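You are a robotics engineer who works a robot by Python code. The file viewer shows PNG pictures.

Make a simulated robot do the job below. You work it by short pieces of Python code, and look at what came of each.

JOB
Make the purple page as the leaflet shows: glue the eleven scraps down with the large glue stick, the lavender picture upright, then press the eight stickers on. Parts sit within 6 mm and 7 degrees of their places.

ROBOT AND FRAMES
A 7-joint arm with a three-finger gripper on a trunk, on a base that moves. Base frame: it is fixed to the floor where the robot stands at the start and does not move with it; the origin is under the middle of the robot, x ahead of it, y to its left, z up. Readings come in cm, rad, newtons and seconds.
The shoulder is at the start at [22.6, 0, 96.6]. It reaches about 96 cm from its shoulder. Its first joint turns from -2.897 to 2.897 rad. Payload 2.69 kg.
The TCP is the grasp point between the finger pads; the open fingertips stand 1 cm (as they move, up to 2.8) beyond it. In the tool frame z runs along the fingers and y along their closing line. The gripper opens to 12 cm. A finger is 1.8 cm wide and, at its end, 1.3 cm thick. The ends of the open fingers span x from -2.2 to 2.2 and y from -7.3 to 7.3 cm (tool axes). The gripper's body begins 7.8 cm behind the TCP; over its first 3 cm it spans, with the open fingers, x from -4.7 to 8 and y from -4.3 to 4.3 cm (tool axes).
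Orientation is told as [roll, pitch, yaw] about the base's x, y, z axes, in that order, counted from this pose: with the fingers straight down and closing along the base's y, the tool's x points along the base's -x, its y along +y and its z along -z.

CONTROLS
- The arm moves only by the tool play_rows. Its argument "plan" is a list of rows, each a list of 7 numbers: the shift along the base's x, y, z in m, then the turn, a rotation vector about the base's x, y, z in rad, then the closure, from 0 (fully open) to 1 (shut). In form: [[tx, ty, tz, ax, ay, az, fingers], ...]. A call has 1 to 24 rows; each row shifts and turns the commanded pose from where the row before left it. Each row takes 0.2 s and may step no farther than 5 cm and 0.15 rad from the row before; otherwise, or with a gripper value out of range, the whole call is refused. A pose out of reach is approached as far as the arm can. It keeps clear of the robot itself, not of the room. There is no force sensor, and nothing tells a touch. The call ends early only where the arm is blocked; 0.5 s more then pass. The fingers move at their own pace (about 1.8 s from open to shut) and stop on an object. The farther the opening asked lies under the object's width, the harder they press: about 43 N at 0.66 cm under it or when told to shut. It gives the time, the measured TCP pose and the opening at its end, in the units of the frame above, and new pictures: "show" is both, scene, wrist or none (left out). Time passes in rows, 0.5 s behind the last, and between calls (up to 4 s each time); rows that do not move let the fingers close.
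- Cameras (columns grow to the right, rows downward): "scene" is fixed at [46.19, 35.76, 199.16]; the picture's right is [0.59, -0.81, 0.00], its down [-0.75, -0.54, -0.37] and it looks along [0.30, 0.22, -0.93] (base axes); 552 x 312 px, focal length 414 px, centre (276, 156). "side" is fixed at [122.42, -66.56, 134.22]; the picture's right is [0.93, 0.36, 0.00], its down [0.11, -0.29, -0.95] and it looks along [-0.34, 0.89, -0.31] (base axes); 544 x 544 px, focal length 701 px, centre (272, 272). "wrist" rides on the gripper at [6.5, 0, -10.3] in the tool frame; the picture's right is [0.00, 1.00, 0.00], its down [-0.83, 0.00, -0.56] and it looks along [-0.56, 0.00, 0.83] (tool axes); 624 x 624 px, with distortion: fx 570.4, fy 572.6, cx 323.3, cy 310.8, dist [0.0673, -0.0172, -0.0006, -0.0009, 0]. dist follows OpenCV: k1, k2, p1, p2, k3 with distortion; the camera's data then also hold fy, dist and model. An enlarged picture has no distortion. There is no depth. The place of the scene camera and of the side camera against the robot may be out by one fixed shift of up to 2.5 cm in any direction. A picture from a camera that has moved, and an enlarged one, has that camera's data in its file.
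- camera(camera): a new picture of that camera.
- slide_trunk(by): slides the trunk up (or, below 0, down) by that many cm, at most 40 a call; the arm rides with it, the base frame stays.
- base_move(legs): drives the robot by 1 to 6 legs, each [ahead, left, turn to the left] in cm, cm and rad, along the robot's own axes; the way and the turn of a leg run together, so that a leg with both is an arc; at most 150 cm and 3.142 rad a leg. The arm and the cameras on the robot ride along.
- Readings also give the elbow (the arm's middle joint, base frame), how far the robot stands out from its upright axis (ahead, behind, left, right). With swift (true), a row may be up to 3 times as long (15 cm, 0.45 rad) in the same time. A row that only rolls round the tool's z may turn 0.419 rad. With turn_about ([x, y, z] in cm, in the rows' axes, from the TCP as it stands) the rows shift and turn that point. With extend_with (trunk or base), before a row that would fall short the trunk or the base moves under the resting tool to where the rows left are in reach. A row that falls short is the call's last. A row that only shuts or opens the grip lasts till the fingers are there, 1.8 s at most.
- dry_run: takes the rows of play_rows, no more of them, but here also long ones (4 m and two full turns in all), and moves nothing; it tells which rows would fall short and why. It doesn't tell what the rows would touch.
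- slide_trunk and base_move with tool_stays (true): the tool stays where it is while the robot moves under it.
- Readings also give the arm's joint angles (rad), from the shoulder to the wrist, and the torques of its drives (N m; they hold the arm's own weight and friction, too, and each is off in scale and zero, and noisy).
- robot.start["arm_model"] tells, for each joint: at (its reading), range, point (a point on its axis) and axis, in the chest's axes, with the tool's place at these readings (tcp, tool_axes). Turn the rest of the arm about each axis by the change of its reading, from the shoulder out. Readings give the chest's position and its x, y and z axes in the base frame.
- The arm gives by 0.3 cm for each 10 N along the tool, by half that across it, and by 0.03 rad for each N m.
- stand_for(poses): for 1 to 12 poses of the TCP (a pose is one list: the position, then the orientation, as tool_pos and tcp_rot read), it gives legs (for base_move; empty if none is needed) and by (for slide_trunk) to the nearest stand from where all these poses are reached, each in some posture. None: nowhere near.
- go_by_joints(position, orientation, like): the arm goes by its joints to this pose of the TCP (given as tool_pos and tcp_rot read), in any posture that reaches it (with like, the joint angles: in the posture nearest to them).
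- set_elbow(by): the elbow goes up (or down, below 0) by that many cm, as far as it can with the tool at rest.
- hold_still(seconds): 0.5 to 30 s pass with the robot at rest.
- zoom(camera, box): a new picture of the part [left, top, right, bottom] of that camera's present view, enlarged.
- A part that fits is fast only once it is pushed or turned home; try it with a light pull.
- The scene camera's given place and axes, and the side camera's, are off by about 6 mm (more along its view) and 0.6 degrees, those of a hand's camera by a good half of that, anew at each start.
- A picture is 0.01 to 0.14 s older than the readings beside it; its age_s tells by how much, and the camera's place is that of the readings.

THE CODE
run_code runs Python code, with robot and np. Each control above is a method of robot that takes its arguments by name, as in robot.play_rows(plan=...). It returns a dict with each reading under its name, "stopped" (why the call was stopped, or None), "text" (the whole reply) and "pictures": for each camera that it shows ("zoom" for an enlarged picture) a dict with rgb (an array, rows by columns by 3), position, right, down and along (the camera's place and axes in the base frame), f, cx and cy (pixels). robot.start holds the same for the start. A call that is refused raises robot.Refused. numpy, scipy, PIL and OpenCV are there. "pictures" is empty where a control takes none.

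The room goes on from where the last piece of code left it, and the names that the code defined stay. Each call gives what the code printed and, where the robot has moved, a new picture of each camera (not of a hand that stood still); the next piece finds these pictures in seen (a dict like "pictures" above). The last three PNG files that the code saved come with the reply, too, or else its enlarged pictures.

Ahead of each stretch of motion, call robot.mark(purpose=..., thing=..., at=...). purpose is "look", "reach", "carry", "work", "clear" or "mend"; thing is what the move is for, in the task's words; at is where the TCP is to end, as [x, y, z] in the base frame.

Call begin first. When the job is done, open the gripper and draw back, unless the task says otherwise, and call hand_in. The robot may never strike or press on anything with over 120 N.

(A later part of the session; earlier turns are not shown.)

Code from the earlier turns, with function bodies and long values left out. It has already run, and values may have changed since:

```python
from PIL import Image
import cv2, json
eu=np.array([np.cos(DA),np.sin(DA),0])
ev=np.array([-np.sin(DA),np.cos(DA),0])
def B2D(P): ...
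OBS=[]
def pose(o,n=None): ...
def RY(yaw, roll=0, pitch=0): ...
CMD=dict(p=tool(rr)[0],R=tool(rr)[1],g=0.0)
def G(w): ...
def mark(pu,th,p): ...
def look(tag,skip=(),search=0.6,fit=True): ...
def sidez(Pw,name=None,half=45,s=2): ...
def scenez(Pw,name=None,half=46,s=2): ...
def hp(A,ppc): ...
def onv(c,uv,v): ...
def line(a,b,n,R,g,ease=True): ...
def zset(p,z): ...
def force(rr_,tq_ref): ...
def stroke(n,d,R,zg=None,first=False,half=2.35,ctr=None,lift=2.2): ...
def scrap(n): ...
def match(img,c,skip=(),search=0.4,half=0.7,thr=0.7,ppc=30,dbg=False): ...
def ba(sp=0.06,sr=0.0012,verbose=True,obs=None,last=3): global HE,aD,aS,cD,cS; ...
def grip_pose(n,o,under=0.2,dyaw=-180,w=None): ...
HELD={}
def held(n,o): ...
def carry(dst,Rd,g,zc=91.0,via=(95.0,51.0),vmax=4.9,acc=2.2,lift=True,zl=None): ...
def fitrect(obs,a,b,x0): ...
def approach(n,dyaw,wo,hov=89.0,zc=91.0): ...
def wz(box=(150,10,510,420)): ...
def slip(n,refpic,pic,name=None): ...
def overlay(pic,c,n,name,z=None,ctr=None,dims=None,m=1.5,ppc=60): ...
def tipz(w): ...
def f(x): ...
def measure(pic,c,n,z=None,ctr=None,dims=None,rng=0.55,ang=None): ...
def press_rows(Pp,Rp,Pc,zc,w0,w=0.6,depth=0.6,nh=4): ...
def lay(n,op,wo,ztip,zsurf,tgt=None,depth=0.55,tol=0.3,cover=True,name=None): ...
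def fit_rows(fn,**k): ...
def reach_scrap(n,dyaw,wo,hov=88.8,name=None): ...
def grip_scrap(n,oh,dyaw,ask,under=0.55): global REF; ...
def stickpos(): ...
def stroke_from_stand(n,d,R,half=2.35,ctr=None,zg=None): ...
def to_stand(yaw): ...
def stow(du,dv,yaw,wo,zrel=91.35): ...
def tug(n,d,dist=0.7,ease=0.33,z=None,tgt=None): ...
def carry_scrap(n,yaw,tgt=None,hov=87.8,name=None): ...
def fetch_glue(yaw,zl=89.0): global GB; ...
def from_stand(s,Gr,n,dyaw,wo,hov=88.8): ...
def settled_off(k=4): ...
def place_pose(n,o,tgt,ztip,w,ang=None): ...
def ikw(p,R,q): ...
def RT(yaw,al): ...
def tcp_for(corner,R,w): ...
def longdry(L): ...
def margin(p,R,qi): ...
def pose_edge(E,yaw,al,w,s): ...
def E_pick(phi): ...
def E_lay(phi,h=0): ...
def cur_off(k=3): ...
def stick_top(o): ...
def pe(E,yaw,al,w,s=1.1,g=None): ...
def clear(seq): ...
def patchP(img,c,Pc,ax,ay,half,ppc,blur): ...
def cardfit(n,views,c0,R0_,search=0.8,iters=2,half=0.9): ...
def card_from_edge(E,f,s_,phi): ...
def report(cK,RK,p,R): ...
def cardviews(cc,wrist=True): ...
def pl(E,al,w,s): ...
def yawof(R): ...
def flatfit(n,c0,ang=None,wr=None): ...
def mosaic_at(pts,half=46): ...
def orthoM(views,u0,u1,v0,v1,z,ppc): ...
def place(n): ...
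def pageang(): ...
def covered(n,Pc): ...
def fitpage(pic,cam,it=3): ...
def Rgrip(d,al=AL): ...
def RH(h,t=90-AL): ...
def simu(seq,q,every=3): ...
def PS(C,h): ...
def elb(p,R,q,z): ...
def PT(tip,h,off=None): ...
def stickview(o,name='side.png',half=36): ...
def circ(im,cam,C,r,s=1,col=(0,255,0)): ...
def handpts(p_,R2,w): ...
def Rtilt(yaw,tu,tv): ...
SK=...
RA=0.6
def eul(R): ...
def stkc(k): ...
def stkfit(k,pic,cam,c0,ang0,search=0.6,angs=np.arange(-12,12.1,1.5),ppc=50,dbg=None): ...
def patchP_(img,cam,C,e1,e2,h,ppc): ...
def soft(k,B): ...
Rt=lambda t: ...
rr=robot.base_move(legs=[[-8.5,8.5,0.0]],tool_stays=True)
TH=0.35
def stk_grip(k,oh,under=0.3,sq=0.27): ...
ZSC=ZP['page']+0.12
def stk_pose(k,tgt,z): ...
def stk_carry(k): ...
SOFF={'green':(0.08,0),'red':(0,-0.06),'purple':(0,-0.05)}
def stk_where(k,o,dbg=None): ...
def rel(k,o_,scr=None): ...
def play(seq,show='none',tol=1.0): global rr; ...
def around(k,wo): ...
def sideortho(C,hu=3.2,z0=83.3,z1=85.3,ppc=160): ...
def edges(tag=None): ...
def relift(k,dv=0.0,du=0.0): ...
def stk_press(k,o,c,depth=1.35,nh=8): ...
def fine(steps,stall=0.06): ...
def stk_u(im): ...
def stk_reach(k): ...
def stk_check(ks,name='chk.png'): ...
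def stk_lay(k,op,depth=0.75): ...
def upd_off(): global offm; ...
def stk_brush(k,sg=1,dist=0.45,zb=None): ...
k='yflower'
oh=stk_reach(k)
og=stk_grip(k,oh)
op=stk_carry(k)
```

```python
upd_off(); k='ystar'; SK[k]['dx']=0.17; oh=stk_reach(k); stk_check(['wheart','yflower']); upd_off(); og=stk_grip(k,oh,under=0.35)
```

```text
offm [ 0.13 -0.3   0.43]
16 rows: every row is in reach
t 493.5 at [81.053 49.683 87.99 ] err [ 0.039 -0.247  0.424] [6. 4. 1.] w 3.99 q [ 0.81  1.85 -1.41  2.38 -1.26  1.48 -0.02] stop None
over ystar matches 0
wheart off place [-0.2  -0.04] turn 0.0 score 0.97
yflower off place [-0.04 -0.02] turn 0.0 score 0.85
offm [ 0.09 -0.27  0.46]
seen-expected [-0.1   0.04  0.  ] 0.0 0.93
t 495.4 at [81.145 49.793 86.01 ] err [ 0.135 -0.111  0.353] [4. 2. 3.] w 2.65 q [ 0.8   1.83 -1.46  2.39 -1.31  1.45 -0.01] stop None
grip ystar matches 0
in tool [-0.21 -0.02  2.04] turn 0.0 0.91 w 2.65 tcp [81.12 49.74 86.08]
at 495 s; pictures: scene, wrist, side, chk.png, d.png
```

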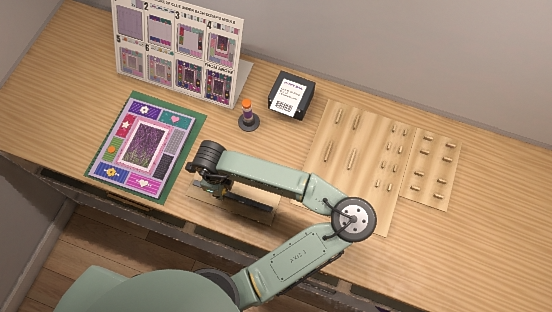

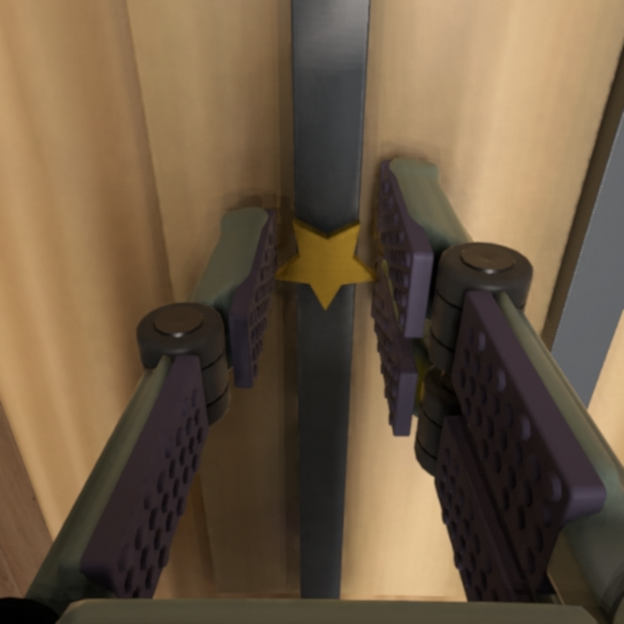

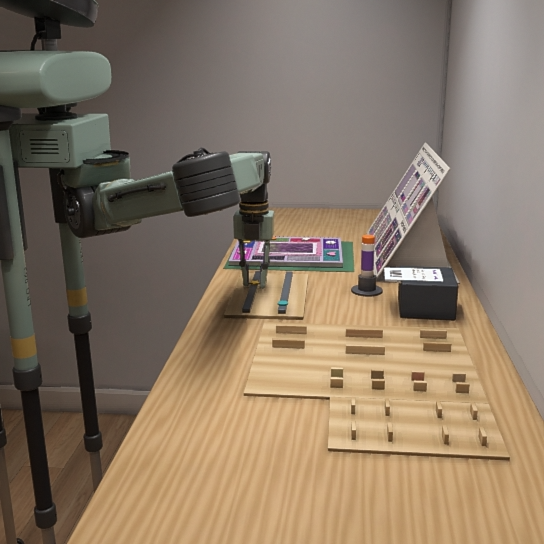

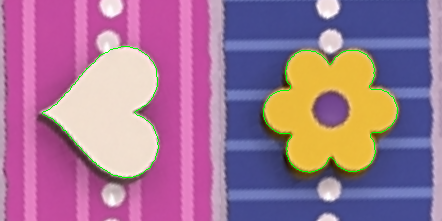

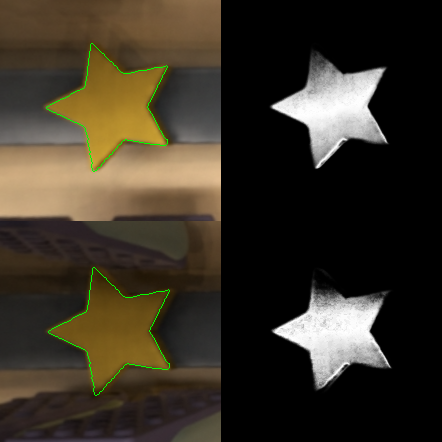

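```python
import inspect
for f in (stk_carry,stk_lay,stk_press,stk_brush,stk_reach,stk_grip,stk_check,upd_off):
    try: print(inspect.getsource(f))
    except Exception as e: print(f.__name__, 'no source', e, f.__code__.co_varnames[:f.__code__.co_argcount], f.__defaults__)
print(k, HELD[k], SK[k], SK['tealdot'])
print(pose())
```

```text
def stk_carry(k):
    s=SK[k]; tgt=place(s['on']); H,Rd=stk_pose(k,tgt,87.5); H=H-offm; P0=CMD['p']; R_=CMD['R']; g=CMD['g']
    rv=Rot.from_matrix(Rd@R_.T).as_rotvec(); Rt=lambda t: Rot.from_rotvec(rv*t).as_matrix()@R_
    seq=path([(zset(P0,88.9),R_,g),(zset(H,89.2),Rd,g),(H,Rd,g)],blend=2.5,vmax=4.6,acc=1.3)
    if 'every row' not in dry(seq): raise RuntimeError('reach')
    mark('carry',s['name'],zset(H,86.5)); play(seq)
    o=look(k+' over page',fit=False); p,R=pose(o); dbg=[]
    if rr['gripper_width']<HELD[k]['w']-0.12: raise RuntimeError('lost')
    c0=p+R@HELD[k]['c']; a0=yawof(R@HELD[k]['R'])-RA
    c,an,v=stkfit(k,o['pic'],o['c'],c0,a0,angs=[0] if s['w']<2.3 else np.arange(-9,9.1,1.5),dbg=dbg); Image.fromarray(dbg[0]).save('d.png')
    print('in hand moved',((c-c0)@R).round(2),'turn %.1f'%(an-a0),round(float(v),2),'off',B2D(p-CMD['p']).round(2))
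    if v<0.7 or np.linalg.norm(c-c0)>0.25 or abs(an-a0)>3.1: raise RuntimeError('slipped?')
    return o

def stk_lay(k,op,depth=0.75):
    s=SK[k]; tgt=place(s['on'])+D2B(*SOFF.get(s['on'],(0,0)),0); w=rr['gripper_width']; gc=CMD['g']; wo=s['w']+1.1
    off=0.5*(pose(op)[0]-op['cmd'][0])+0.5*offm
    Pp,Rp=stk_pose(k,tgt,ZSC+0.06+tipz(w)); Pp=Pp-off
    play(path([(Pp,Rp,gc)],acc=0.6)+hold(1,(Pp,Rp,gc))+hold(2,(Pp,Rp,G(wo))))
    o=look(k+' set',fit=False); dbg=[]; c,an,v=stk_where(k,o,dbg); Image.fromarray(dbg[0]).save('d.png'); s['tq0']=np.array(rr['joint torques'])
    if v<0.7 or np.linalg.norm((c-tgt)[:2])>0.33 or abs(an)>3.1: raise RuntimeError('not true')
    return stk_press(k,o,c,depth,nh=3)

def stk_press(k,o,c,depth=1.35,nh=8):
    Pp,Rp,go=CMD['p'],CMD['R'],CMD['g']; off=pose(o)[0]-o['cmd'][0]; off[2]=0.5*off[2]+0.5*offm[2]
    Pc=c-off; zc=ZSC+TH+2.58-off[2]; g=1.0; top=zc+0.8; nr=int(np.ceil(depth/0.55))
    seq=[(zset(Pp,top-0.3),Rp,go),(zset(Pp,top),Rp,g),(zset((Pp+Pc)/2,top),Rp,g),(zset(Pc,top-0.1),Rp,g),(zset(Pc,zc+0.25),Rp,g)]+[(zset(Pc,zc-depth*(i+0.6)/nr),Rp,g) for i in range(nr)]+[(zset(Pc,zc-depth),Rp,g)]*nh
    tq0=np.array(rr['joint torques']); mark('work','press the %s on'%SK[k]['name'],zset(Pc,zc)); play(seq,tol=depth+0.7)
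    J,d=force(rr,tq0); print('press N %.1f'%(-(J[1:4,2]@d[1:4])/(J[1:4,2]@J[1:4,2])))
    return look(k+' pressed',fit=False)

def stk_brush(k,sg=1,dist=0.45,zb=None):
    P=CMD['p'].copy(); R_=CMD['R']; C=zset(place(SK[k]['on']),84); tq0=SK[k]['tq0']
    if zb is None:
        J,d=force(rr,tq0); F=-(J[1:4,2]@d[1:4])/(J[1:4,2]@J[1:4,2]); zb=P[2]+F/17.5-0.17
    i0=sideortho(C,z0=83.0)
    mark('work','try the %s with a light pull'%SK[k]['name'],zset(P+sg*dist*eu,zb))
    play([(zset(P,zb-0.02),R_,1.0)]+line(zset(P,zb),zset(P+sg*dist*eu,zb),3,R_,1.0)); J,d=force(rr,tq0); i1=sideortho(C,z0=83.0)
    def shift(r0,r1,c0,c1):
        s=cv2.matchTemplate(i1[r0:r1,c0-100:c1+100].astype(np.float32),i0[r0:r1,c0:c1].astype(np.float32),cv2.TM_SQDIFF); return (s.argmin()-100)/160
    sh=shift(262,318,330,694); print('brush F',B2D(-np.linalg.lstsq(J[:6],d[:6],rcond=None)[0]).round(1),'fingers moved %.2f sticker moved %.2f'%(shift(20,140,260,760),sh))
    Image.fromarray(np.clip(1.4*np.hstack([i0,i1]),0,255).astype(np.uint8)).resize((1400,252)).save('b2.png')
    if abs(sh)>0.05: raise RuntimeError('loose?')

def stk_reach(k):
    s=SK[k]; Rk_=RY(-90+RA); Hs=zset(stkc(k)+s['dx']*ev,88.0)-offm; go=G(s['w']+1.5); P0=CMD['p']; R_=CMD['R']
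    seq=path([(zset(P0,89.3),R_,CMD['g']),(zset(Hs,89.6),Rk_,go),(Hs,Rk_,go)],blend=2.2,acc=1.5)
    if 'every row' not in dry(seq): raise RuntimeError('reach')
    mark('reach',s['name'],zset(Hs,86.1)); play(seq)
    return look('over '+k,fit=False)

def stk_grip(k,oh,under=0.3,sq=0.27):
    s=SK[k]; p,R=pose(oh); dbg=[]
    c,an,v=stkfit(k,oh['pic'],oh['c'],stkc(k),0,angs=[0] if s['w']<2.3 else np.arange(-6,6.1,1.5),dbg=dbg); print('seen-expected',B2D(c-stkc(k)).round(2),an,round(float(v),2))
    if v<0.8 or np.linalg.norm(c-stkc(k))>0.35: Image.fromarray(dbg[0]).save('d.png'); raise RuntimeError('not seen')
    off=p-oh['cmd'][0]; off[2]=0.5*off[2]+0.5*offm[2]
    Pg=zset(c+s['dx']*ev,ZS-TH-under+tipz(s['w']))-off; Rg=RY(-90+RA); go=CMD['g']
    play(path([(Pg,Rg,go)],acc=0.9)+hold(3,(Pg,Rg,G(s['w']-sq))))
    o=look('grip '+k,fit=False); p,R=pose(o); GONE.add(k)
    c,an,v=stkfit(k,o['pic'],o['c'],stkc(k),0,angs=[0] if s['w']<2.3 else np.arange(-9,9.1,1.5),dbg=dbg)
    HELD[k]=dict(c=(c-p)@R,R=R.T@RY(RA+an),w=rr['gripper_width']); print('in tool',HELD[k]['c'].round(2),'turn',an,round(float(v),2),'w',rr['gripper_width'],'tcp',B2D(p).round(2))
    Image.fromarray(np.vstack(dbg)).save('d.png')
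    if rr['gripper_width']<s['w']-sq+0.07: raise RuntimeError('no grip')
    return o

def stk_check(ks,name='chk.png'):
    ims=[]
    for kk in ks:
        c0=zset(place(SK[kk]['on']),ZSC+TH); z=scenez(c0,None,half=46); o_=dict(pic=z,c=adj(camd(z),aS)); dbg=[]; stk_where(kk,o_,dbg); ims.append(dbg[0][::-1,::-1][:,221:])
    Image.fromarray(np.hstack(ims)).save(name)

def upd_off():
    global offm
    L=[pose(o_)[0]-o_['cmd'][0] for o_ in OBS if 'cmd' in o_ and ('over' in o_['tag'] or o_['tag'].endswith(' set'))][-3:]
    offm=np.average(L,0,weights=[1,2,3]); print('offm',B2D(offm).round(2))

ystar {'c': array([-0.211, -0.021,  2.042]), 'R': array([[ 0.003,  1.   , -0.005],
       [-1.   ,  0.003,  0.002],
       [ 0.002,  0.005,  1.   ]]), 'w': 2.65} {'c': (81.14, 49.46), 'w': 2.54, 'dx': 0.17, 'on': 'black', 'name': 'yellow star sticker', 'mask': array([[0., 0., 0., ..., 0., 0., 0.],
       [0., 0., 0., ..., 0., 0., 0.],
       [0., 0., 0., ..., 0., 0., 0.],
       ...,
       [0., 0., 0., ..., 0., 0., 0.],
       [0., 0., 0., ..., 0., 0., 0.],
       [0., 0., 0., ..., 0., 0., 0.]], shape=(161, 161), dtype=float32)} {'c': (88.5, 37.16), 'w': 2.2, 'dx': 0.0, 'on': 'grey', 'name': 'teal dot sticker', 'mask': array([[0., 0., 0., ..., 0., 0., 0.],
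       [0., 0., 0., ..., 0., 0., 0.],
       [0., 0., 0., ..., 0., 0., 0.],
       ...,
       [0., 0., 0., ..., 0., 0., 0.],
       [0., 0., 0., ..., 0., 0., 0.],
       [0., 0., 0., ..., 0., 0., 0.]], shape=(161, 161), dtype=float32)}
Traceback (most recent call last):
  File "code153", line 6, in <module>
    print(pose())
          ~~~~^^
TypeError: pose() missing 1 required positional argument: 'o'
at 495 s; pictures: none, as the robot has not moved
```

```python
HELD[k]['c'][0]+=0.05
op=stk_carry(k); upd_off(); o=stk_lay(k,op); stk_brush(k,sg=1)
```

```text
16 rows: every row is in reach
t 499.1 at [82.18  69.571 87.45 ] err [ 0.226 -0.212  0.406] [-0.  7.  3.] w 2.65 q [ 0.17  1.73 -1.46  1.97 -1.37  1.6  -1.37] stop None
ystar over page matches 0
in hand moved [-0.02 -0.   -0.  ] turn 0.0 0.95 off [ 0.21 -0.22  0.43]
offm [ 0.14 -0.24  0.45]
t 500.8 at [82.034 69.528 86.59 ] err [ 0.164 -0.214  0.512] [-5.  2.  1.] w 3.66 q [ 0.16  1.73 -1.48  1.97 -1.39  1.6  -1.36] stop None
ystar set matches 0
ystar off place [ 0.18 -0.06] turn 0.0 score 0.97
t 502.9 at [82.356 69.605 86.67 ] err [ 0.172 -0.099  1.29 ] [-1.  1. -2.] w 0.0 q [ 0.17  1.72 -1.48  1.96 -1.39  1.59 -1.37] stop None
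press N 15.5
ystar pressed matches 0
t 504.1 at [82.706 69.52  86.68 ] err [ 0.072 -0.184  0.582] [-7.  4. -1.] w 0.0 q [ 0.17  1.73 -1.48  1.95 -1.39  1.6  -1.38] stop None
brush F [-1.1  1.6  1.3] fingers moved 0.35 sticker moved 0.00
at 504 s; pictures: scene, wrist, side, d.png, b2.png
```

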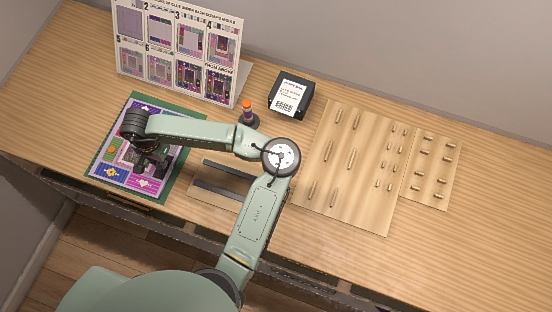

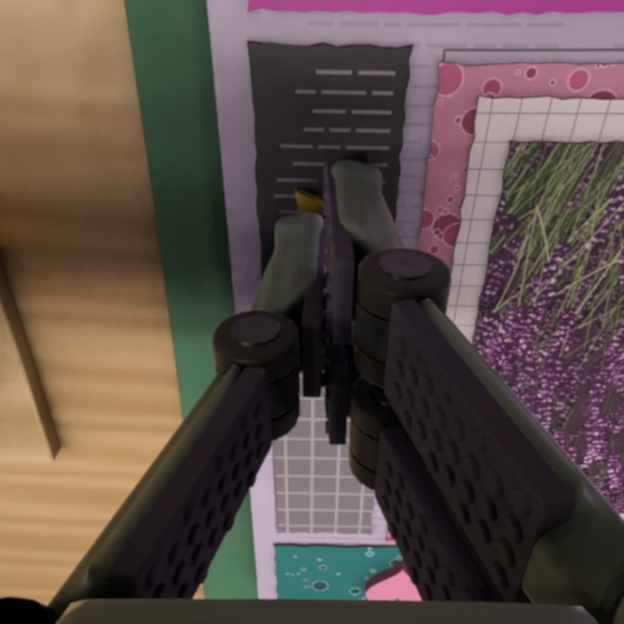

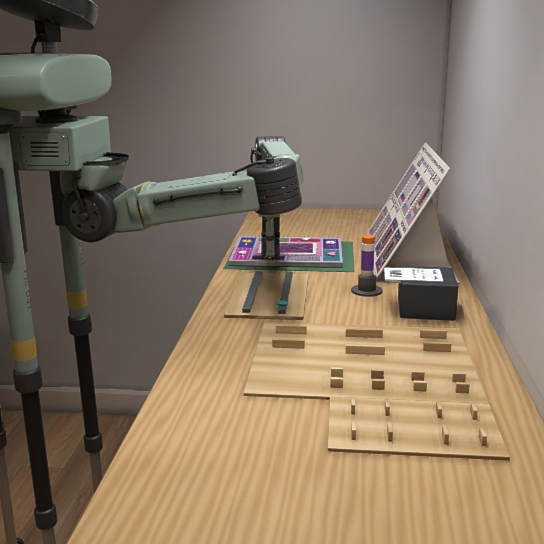

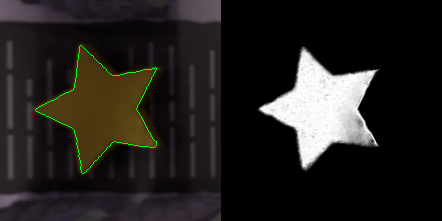

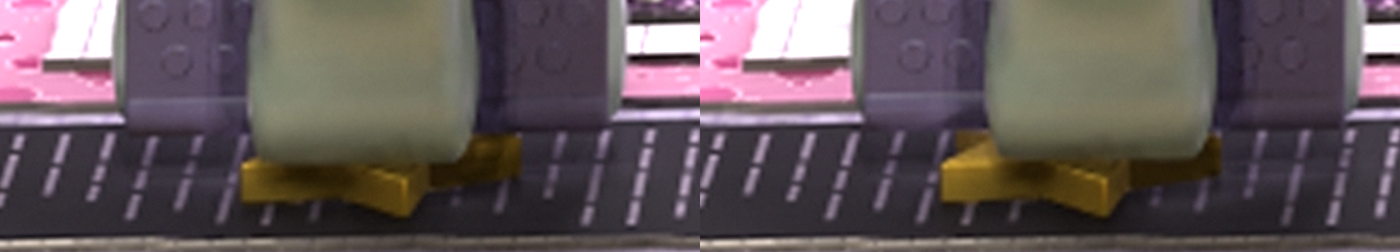

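```python
upd_off(); k='tealdot'; oh=stk_reach(k); stk_check(['ystar']); upd_off(); og=stk_grip(k,oh)
```

```text
offm [ 0.17 -0.24  0.47]
16 rows: every row is in reach
t 507.6 at [88.363 37.067 88.01 ] err [ 0.037 -0.336  0.482] [5. 5. 1.] w 3.69 q [ 1.13  1.76 -1.41  2.24 -1.31  1.58 -0.46] stop None
over tealdot matches 0
ystar off place [ 0.18 -0.03] turn 1.5 score 0.92
offm [ 0.11 -0.33  0.5 ]
seen-expected [-0.02  0.06  0.  ] 0 0.99
t 509.6 at [88.715 37.292 86.03 ] err [ 0.261 -0.34   0.401] [5. 5. 3.] w 2.15 q [ 1.11  1.74 -1.45  2.24 -1.36  1.55 -0.46] stop None
grip tealdot matches 0
in tool [-0.08  0.07  2.06] turn 0 0.99 w 2.15 tcp [88.64 37.33 86.1 ]
at 510 s; pictures: scene, wrist, side, chk.png, d.png
```

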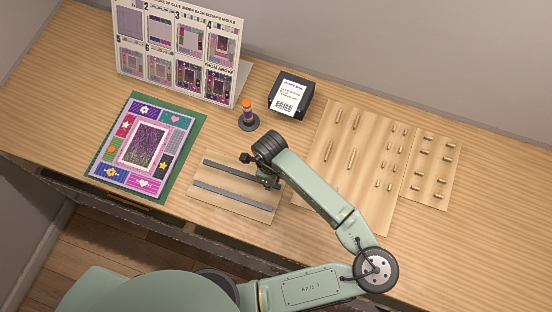

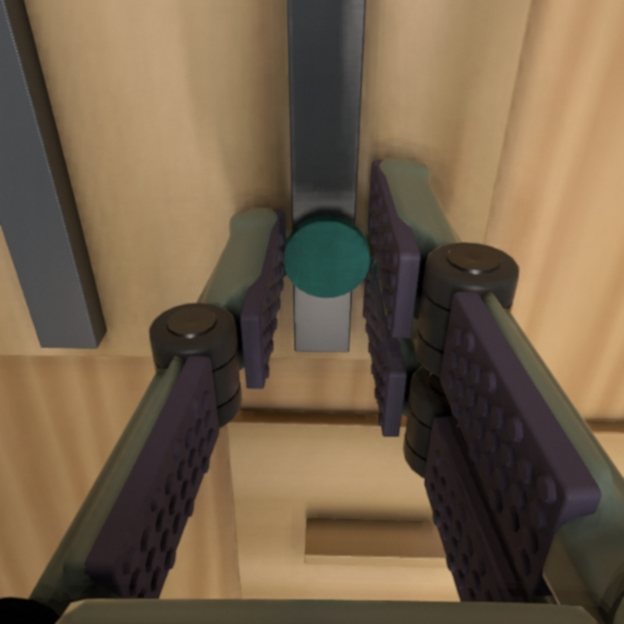

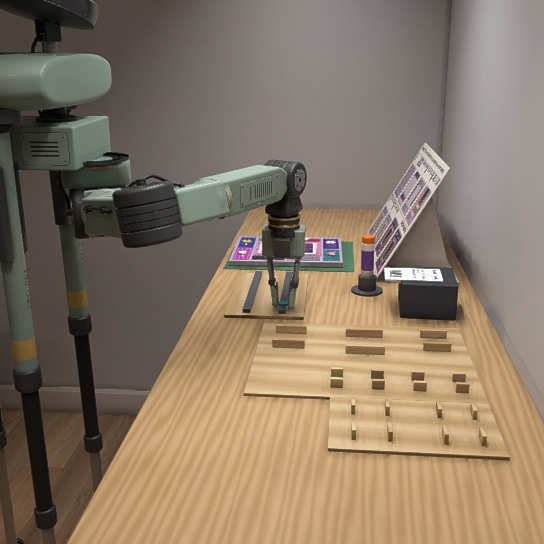

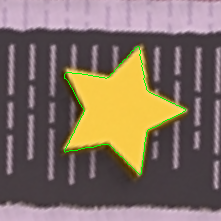

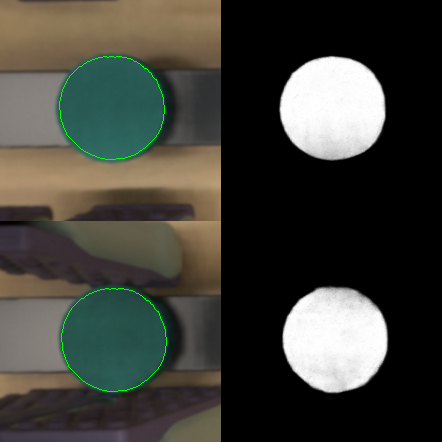

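```python
op=stk_carry(k); upd_off(); o=stk_lay(k,op); stk_brush(k,sg=1)
```

```text
16 rows: every row is in reach
t 513.1 at [90.894 69.665 87.51 ] err [ 0.093 -0.324  0.514] [-6.  7. -4.] w 2.15 q [ 0.16  1.72 -1.49  1.72 -1.4   1.63 -1.61] stop None
tealdot over page matches 0
in hand moved [0.02 0.   0.  ] turn 0.0 0.93 off [ 0.09 -0.26  0.56]
offm [ 0.09 -0.31  0.54]
t 514.8 at [90.875 69.67  86.54 ] err [ 0.048 -0.273  0.597] [-5.  5. -4.] w 3.31 q [ 0.16  1.71 -1.51  1.73 -1.42  1.62 -1.6 ] stop None
tealdot set matches 0
tealdot off place [-0.05 -0.5 ] turn 0.0 score 0.95
Traceback (most recent call last):
  File "code156", line 1, in <module>
    op=stk_carry(k); upd_off(); o=stk_lay(k,op); stk_brush(k,sg=1)
                                  ~~~~~~~^^^^^^
  File "code142", line 16, in stk_lay
    if v<0.7 or np.linalg.norm((c-tgt)[:2])>0.33 or abs(an)>3.1: raise RuntimeError('not true')
                                                                 ^^^^^^^^^^^^^^^^^^^^^^^^^^^^^^
RuntimeError: not true
at 515 s; pictures: scene, wrist, side, d.png
```

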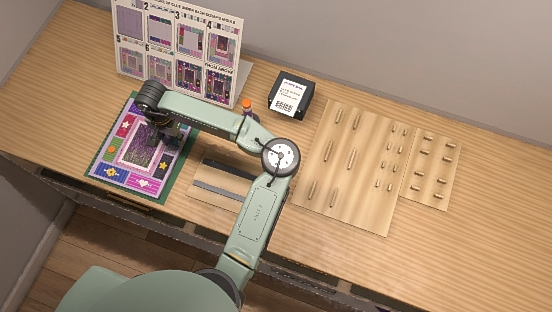

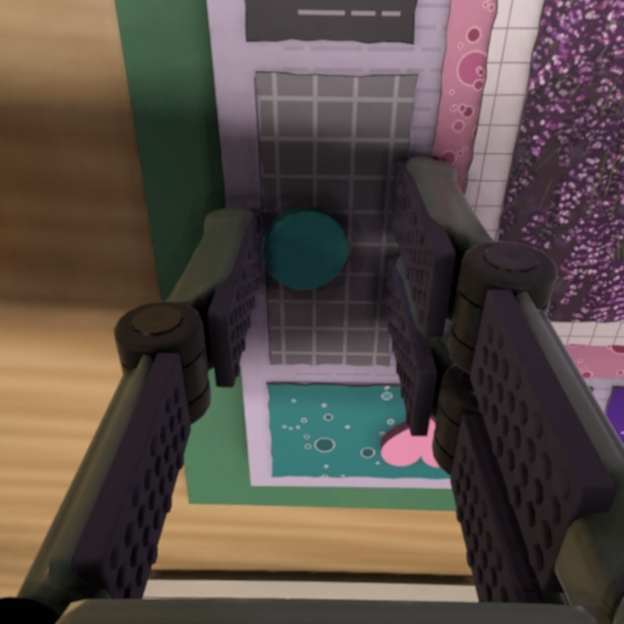

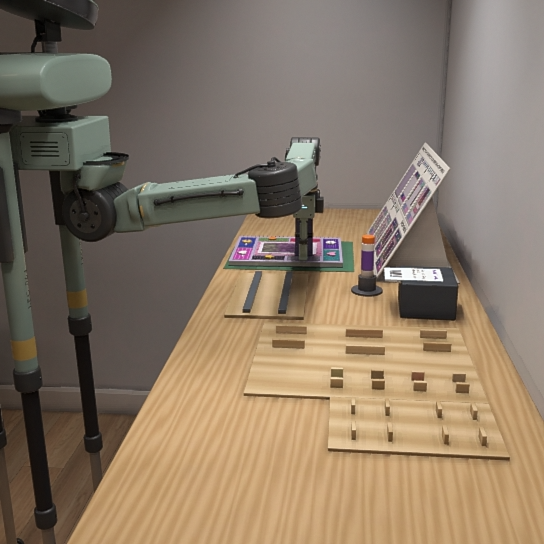

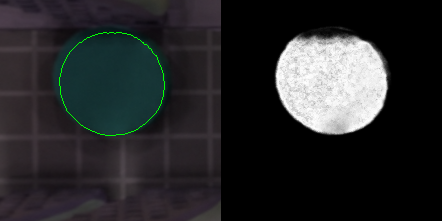

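```python
o=OBS[-1]; print(o['tag'])
z=robot.zoom(camera='wrist',box=[200,140,460,340])['pictures']['zoom']; Image.fromarray(np.clip(z['rgb']*1.7,0,255).astype(np.uint8)).save('z1.png')
C=zset(place('grey'),84)
z=sidez(C,None,half=22) if True else None
Image.fromarray(z['rgb']).save('z2.png')
print(ZSC,TH,SOFF,HELD[k], B2D(CMD['p']), B2D(place('grey')))
```

```text
tealdot set
83.67323691754487 0.35 {'green': (0.08, 0), 'red': (0, -0.06), 'purple': (0, -0.05)} {'c': array([-0.08 ,  0.067,  2.06 ]), 'R': array([[ 0.003,  1.   , -0.005],
       [-1.   ,  0.003,  0.003],
       [ 0.003,  0.005,  1.   ]]), 'w': 2.15} [90.827 69.942 85.943] [90.994 69.728 83.553]
at 515 s; pictures: z1.png, z2.png
```

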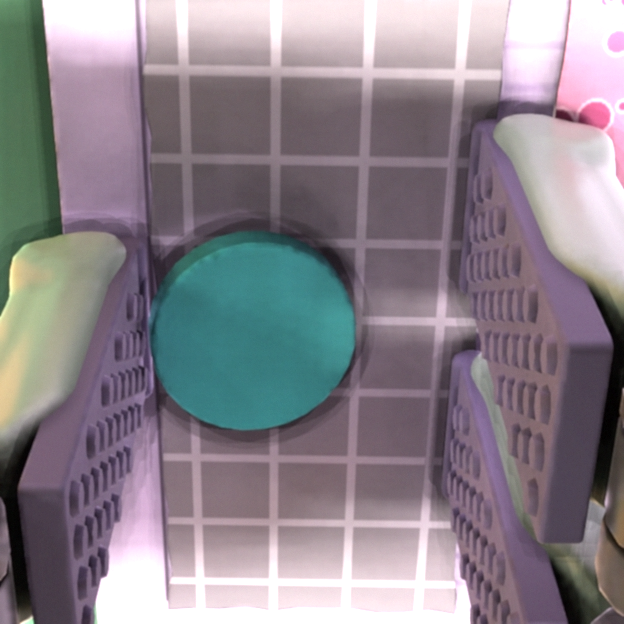

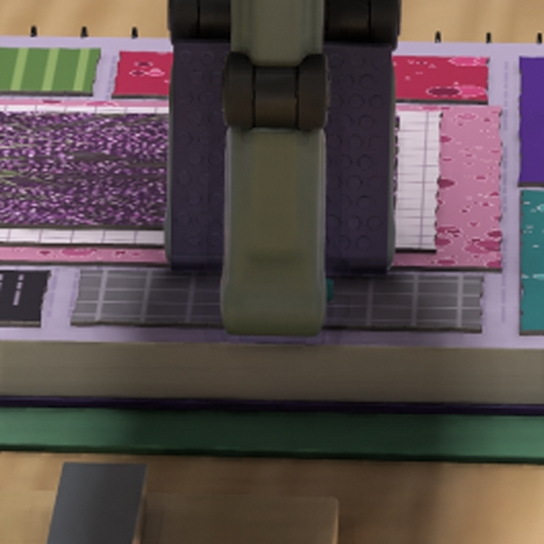

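```python
P=CMD['p'].copy(); R_=CMD['R']; g=CMD['g']; P1=P+0.52*ev+0.03*eu
mark('mend','slide the teal dot sticker to its place',P1)
play(line(P,P1,3,R_,g))
o=look(k+' set',fit=False); dbg=[]; c,an,v=stk_where(k,o,dbg); Image.fromarray(dbg[0]).save('d.png')
```

```text
t 515.7 at [91.016 70.149 86.47 ] err [ 0.16  -0.313  0.527] [-5.  5. -4.] w 3.31 q [ 0.15  1.71 -1.51  1.72 -1.42  1.62 -1.6 ] stop None
tealdot set matches 0
tealdot off place [ 0.   -0.02] turn 0.0 score 0.96
at 516 s; pictures: scene, wrist, side, d.png
```

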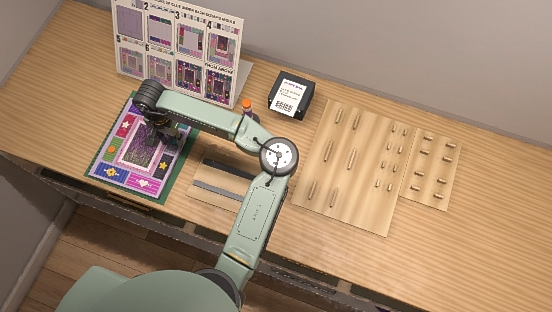

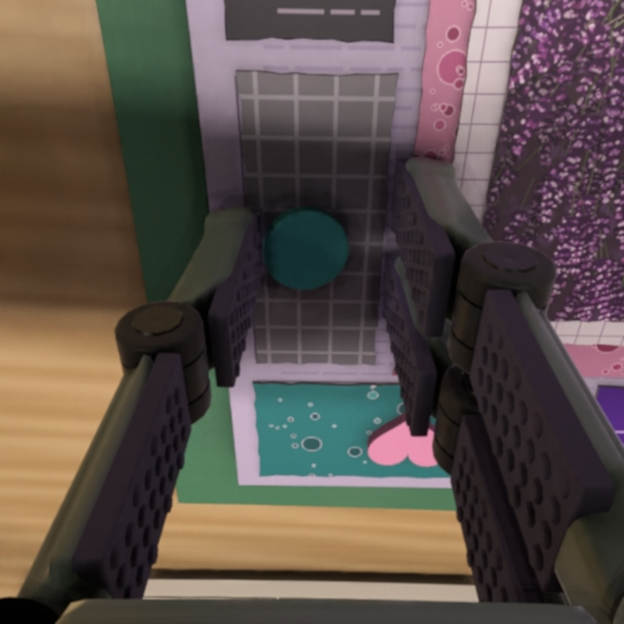

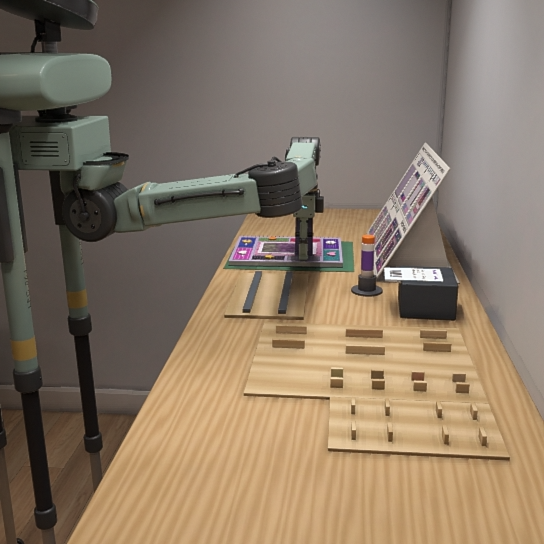

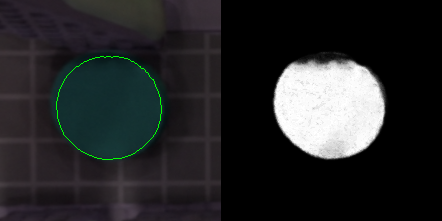

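```python
P=CMD['p'].copy(); R_=CMD['R']; g=CMD['g']; P1=P-0.45*ev+np.array([0,0,0.08])
mark('work','press the teal dot sticker on',zset(P1,86.1))
play(line(P,P1,2,R_,g))
o=look(k+' set',fit=False); dbg=[]; c,an,v=stk_where(k,o,dbg); Image.fromarray(dbg[0]).save('d.png'); SK[k]['tq0']=np.array(rr['joint torques'])
if v<0.7 or np.linalg.norm((c-place('grey'))[:2])>0.25: raise RuntimeError('not true')
o=stk_press(k,o,c,0.75,nh=3); stk_brush(k,sg=1)
```

```text
t 516.5 at [90.963 69.729 86.6  ] err [ 0.107 -0.284  0.577] [-5.  5. -4.] w 3.31 q [ 0.16  1.71 -1.51  1.73 -1.42  1.62 -1.6 ] stop None
tealdot set matches 0
tealdot off place [ 0.01 -0.48] turn 0.0 score 0.94
Traceback (most recent call last):
  File "code159", line 5, in <module>
    if v<0.7 or np.linalg.norm((c-place('grey'))[:2])>0.25: raise RuntimeError('not true')
                                                            ^^^^^^^^^^^^^^^^^^^^^^^^^^^^^^
RuntimeError: not true
at 516 s; pictures: scene, wrist, side, d.png
```

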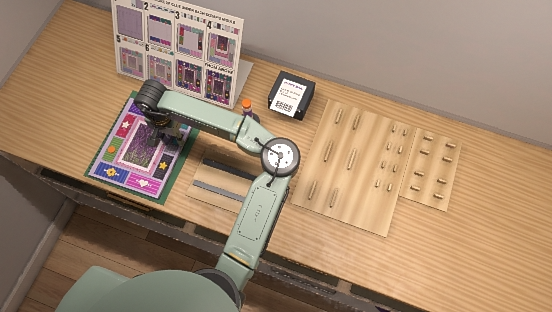

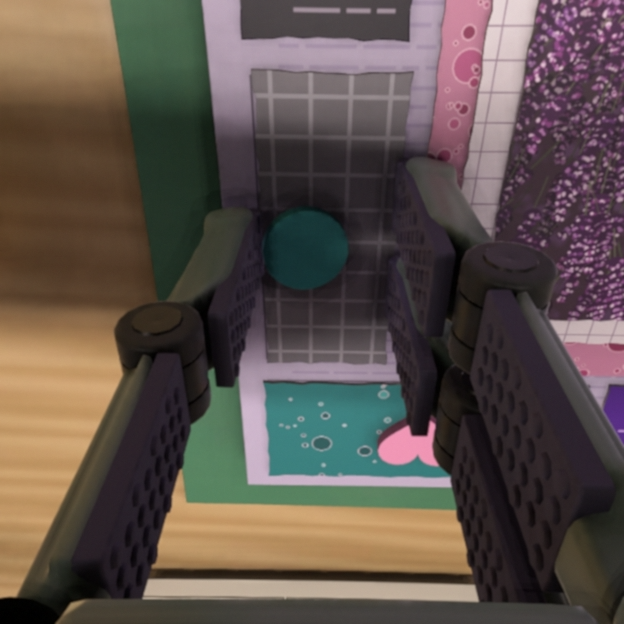

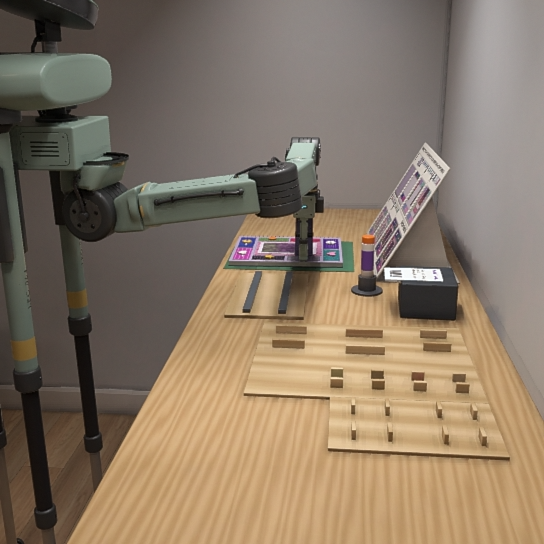

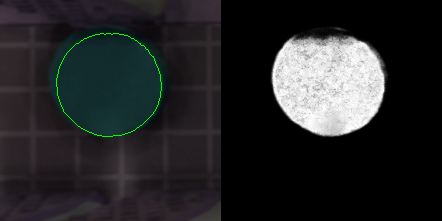

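```python
z=robot.zoom(camera='wrist',box=[220,190,360,310])['pictures']['zoom']; Image.fromarray(np.clip(z['rgb']*2.0,0,255).astype(np.uint8)).save('z1.png')
C=zset(place('grey'),84)
z=sidez(C,None,half=12); Image.fromarray(np.clip(z['rgb']*1.5,0,255).astype(np.uint8)).save('z2.png')
z=scenez(C,None,half=24); Image.fromarray(np.clip(z['rgb']*1.5,0,255).astype(np.uint8)).save('z3.png')
for o_ in OBS[-6:]: print(o_['tag'], B2D(pose(o_)[0]).round(2))
```

```text
over tealdot [88.35 36.99 88.06]
grip tealdot [88.64 37.33 86.1 ]
tealdot over page [90.89 69.73 87.55]
tealdot set [90.89 69.68 86.55]
tealdot set [90.97 70.16 86.51]
tealdot set [90.9  69.69 86.68]
at 521 s; pictures: z1.png, z2.png, z3.png
```

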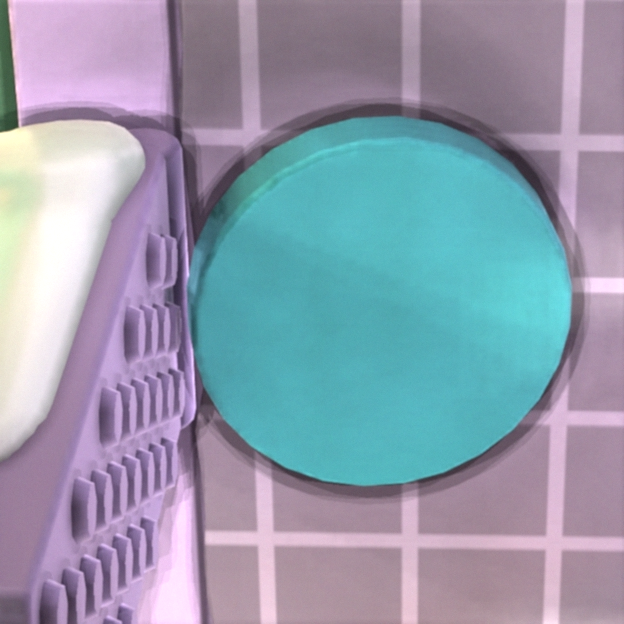

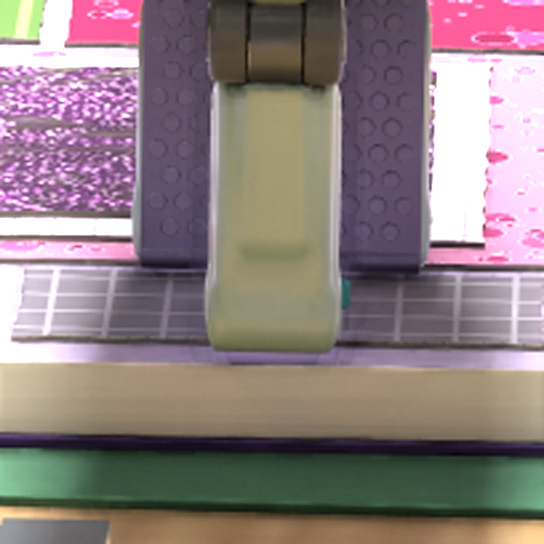

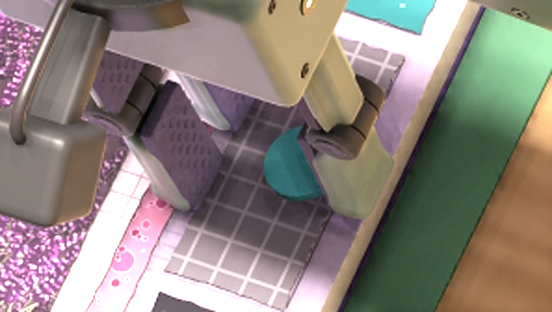

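```python
def tealblob(rgb):
    a=rgb.astype(float); m=((a[...,1]>a[...,0]*1.6)&(a[...,2]>a[...,0]*1.6)&(a[...,1]>25)).astype(np.uint8); m[:195]=0; m[305:]=0; m[:,:250]=0; m[:,385:]=0
    m=cv2.morphologyEx(m,cv2.MORPH_OPEN,np.ones((3,3),np.uint8)); ys,xs=np.nonzero(m); return round(xs.mean(),2),round(ys.mean(),2),len(xs),(xs.min(),xs.max(),ys.min(),ys.max())
for o_ in OBS[-5:]: print(o_['tag'], B2D(pose(o_)[0]).round(2), o_['pic']['rgb'].shape, tealblob(o_['pic']['rgb']))
pw=robot.camera(camera='wrist')['pictures']['wrist']; print('now',tealblob(pw['rgb']))
ims=[cv2.resize(np.clip(o_['pic']['rgb'][190:320,230:380]*2.0,0,255).astype(np.uint8),None,fx=2.6,fy=2.6,interpolation=cv2.INTER_CUBIC) for o_ in OBS[-4:]]
Image.fromarray(np.hstack(ims)).save('z1.png')
```

```text
grip tealdot [88.64 37.33 86.1 ] (624, 624, 3) (np.float64(326.51), np.float64(256.16), 5288, (np.int64(286), np.int64(369), np.int64(216), np.int64(295)))
tealdot over page [90.89 69.73 87.55] (624, 624, 3) (np.float64(328.81), np.float64(256.31), 4962, (np.int64(293), np.int64(368), np.int64(216), np.int64(296)))
tealdot set [90.89 69.68 86.55] (624, 624, 3) (np.float64(305.37), np.float64(248.49), 5278, (np.int64(265), np.int64(347), np.int64(208), np.int64(288)))
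tealdot set [90.97 70.16 86.51] (624, 624, 3) (np.float64(306.16), np.float64(248.28), 5210, (np.int64(268), np.int64(347), np.int64(208), np.int64(288)))
tealdot set [90.9  69.69 86.68] (624, 624, 3) (np.float64(305.96), np.float64(248.23), 5180, (np.int64(268), np.int64(347), np.int64(208), np.int64(288)))
now (np.float64(305.48), np.float64(247.93), 5234, (np.int64(267), np.int64(347), np.int64(207), np.int64(288)))
at 525 s; pictures: z1.png
```

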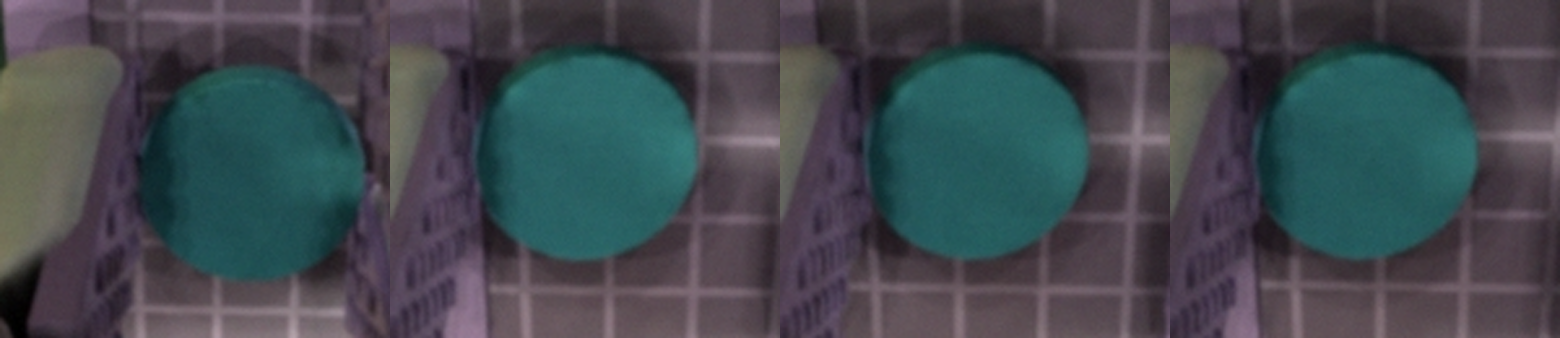

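```python
P=CMD['p'].copy(); R_=CMD['R']; P1=P+np.array([0,0,0.5])+0.05*eu
mark('mend','free the teal dot sticker from the finger',P1)
play([((P+P1)/2,R_,G(2.5)),(P1,R_,G(2.5))])
o=look(k+' hang',fit=False); print(tealblob(o['pic']['rgb'])); dbg=[]; c,an,v=stk_where(k,o,dbg)
z=robot.zoom(camera='wrist',box=[240,180,400,320])['pictures']['zoom']; Image.fromarray(np.clip(z['rgb']*2.0,0,255).astype(np.uint8)).save('z1.png')
C=zset(place('grey'),84)
z=sidez(C,None,half=12); Image.fromarray(np.clip(z['rgb']*1.5,0,255).astype(np.uint8)).save('z2.png')
z=scenez(C,None,half=24); Image.fromarray(np.clip(z['rgb']*1.5,0,255).astype(np.uint8)).save('z3.png')
```

```text
t 526.0 at [90.968 69.707 87.2  ] err [ 0.061 -0.306  0.677] [-6.  6. -4.] w 2.49 q [ 0.16  1.71 -1.5   1.72 -1.41  1.62 -1.61] stop None
tealdot hang matches 0
(np.float64(319.75), np.float64(243.89), 5011, (np.int64(280), np.int64(360), np.int64(204), np.int64(284)))
tealdot off place [ 0.2  -0.14] turn 0.0 score 0.92
at 526 s; pictures: scene, wrist, side, z1.png, z2.png, z3.png
```

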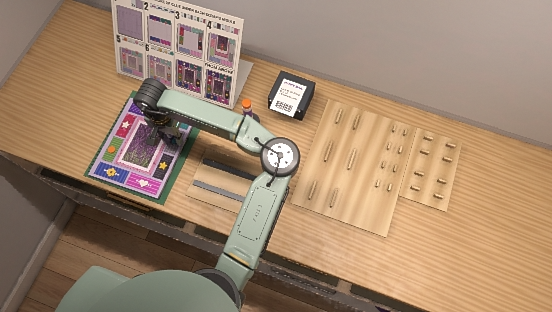

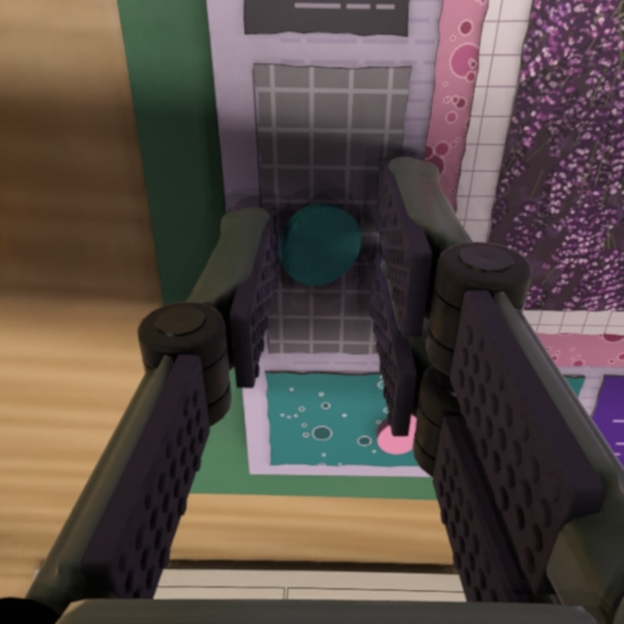

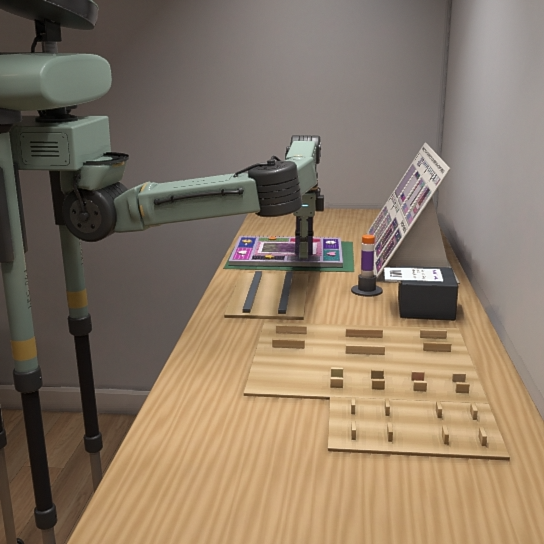

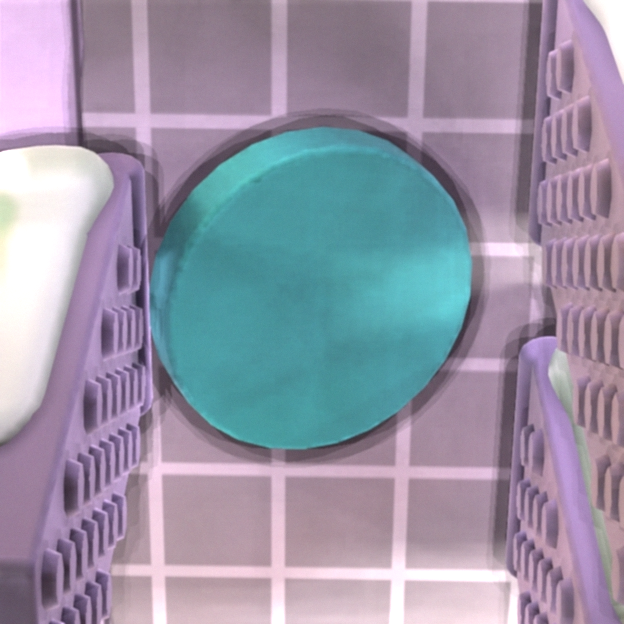

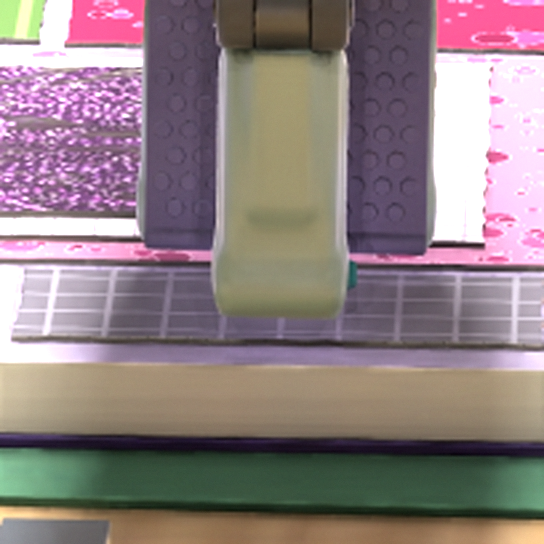

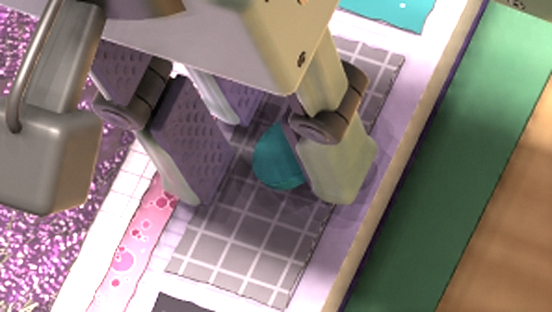

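```python
P=CMD['p'].copy(); R_=CMD['R']; ez_=np.array([0,0,1.0]); tq0=np.array(rr['joint torques']); SK[k]['tq0']=tq0
Q=lambda v_,z_: P+v_*ev+z_*ez_
mark('mend','pin the teal dot sticker down to free it from the finger',Q(-0.4,-0.68))
play([(Q(-0.2,0),R_,G(1.5)),(Q(-0.2,-0.05),R_,G(1.5)),(Q(-0.2,-0.25),R_,G(1.5)),(Q(-0.2,-0.42),R_,G(1.5)),(Q(-0.4,-0.55),R_,G(1.9)),(Q(-0.4,-0.68),R_,G(1.9))],tol=1.4)
J,d=force(rr,tq0); print('press N %.1f'%(-(J[1:4,2]@d[1:4])/(J[1:4,2]@J[1:4,2])))
o=look(k+' pinned',fit=False); print(tealblob(o['pic']['rgb'])); dbg=[]; c,an,v=stk_where(k,o,dbg)
z=robot.zoom(camera='wrist',box=[240,180,400,320])['pictures']['zoom']; Image.fromarray(np.clip(z['rgb']*2.0,0,255).astype(np.uint8)).save('z1.png')
C=zset(place('grey'),84)
z=sidez(C,None,half=12); Image.fromarray(np.clip(z['rgb']*1.5,0,255).astype(np.uint8)).save('z2.png')
z=scenez(C,None,half=24); Image.fromarray(np.clip(z['rgb']*1.5,0,255).astype(np.uint8)).save('z3.png')
```

```text
t 527.4 at [90.956 69.399 86.74 ] err [ 0.05  -0.214  0.897] [ 2.  5. -3.] w 1.87 q [ 0.18  1.71 -1.5   1.74 -1.42  1.61 -1.61] stop None
press N 9.4
tealdot pinned matches 0
(np.float64(331.49), np.float64(241.41), 4543, (np.int64(295), np.int64(368), np.int64(204), np.int64(279)))
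tealdot off place [-0.1 -0.1] turn 0.0 score 0.89
at 527 s; pictures: scene, wrist, side, z1.png, z2.png, z3.png
```

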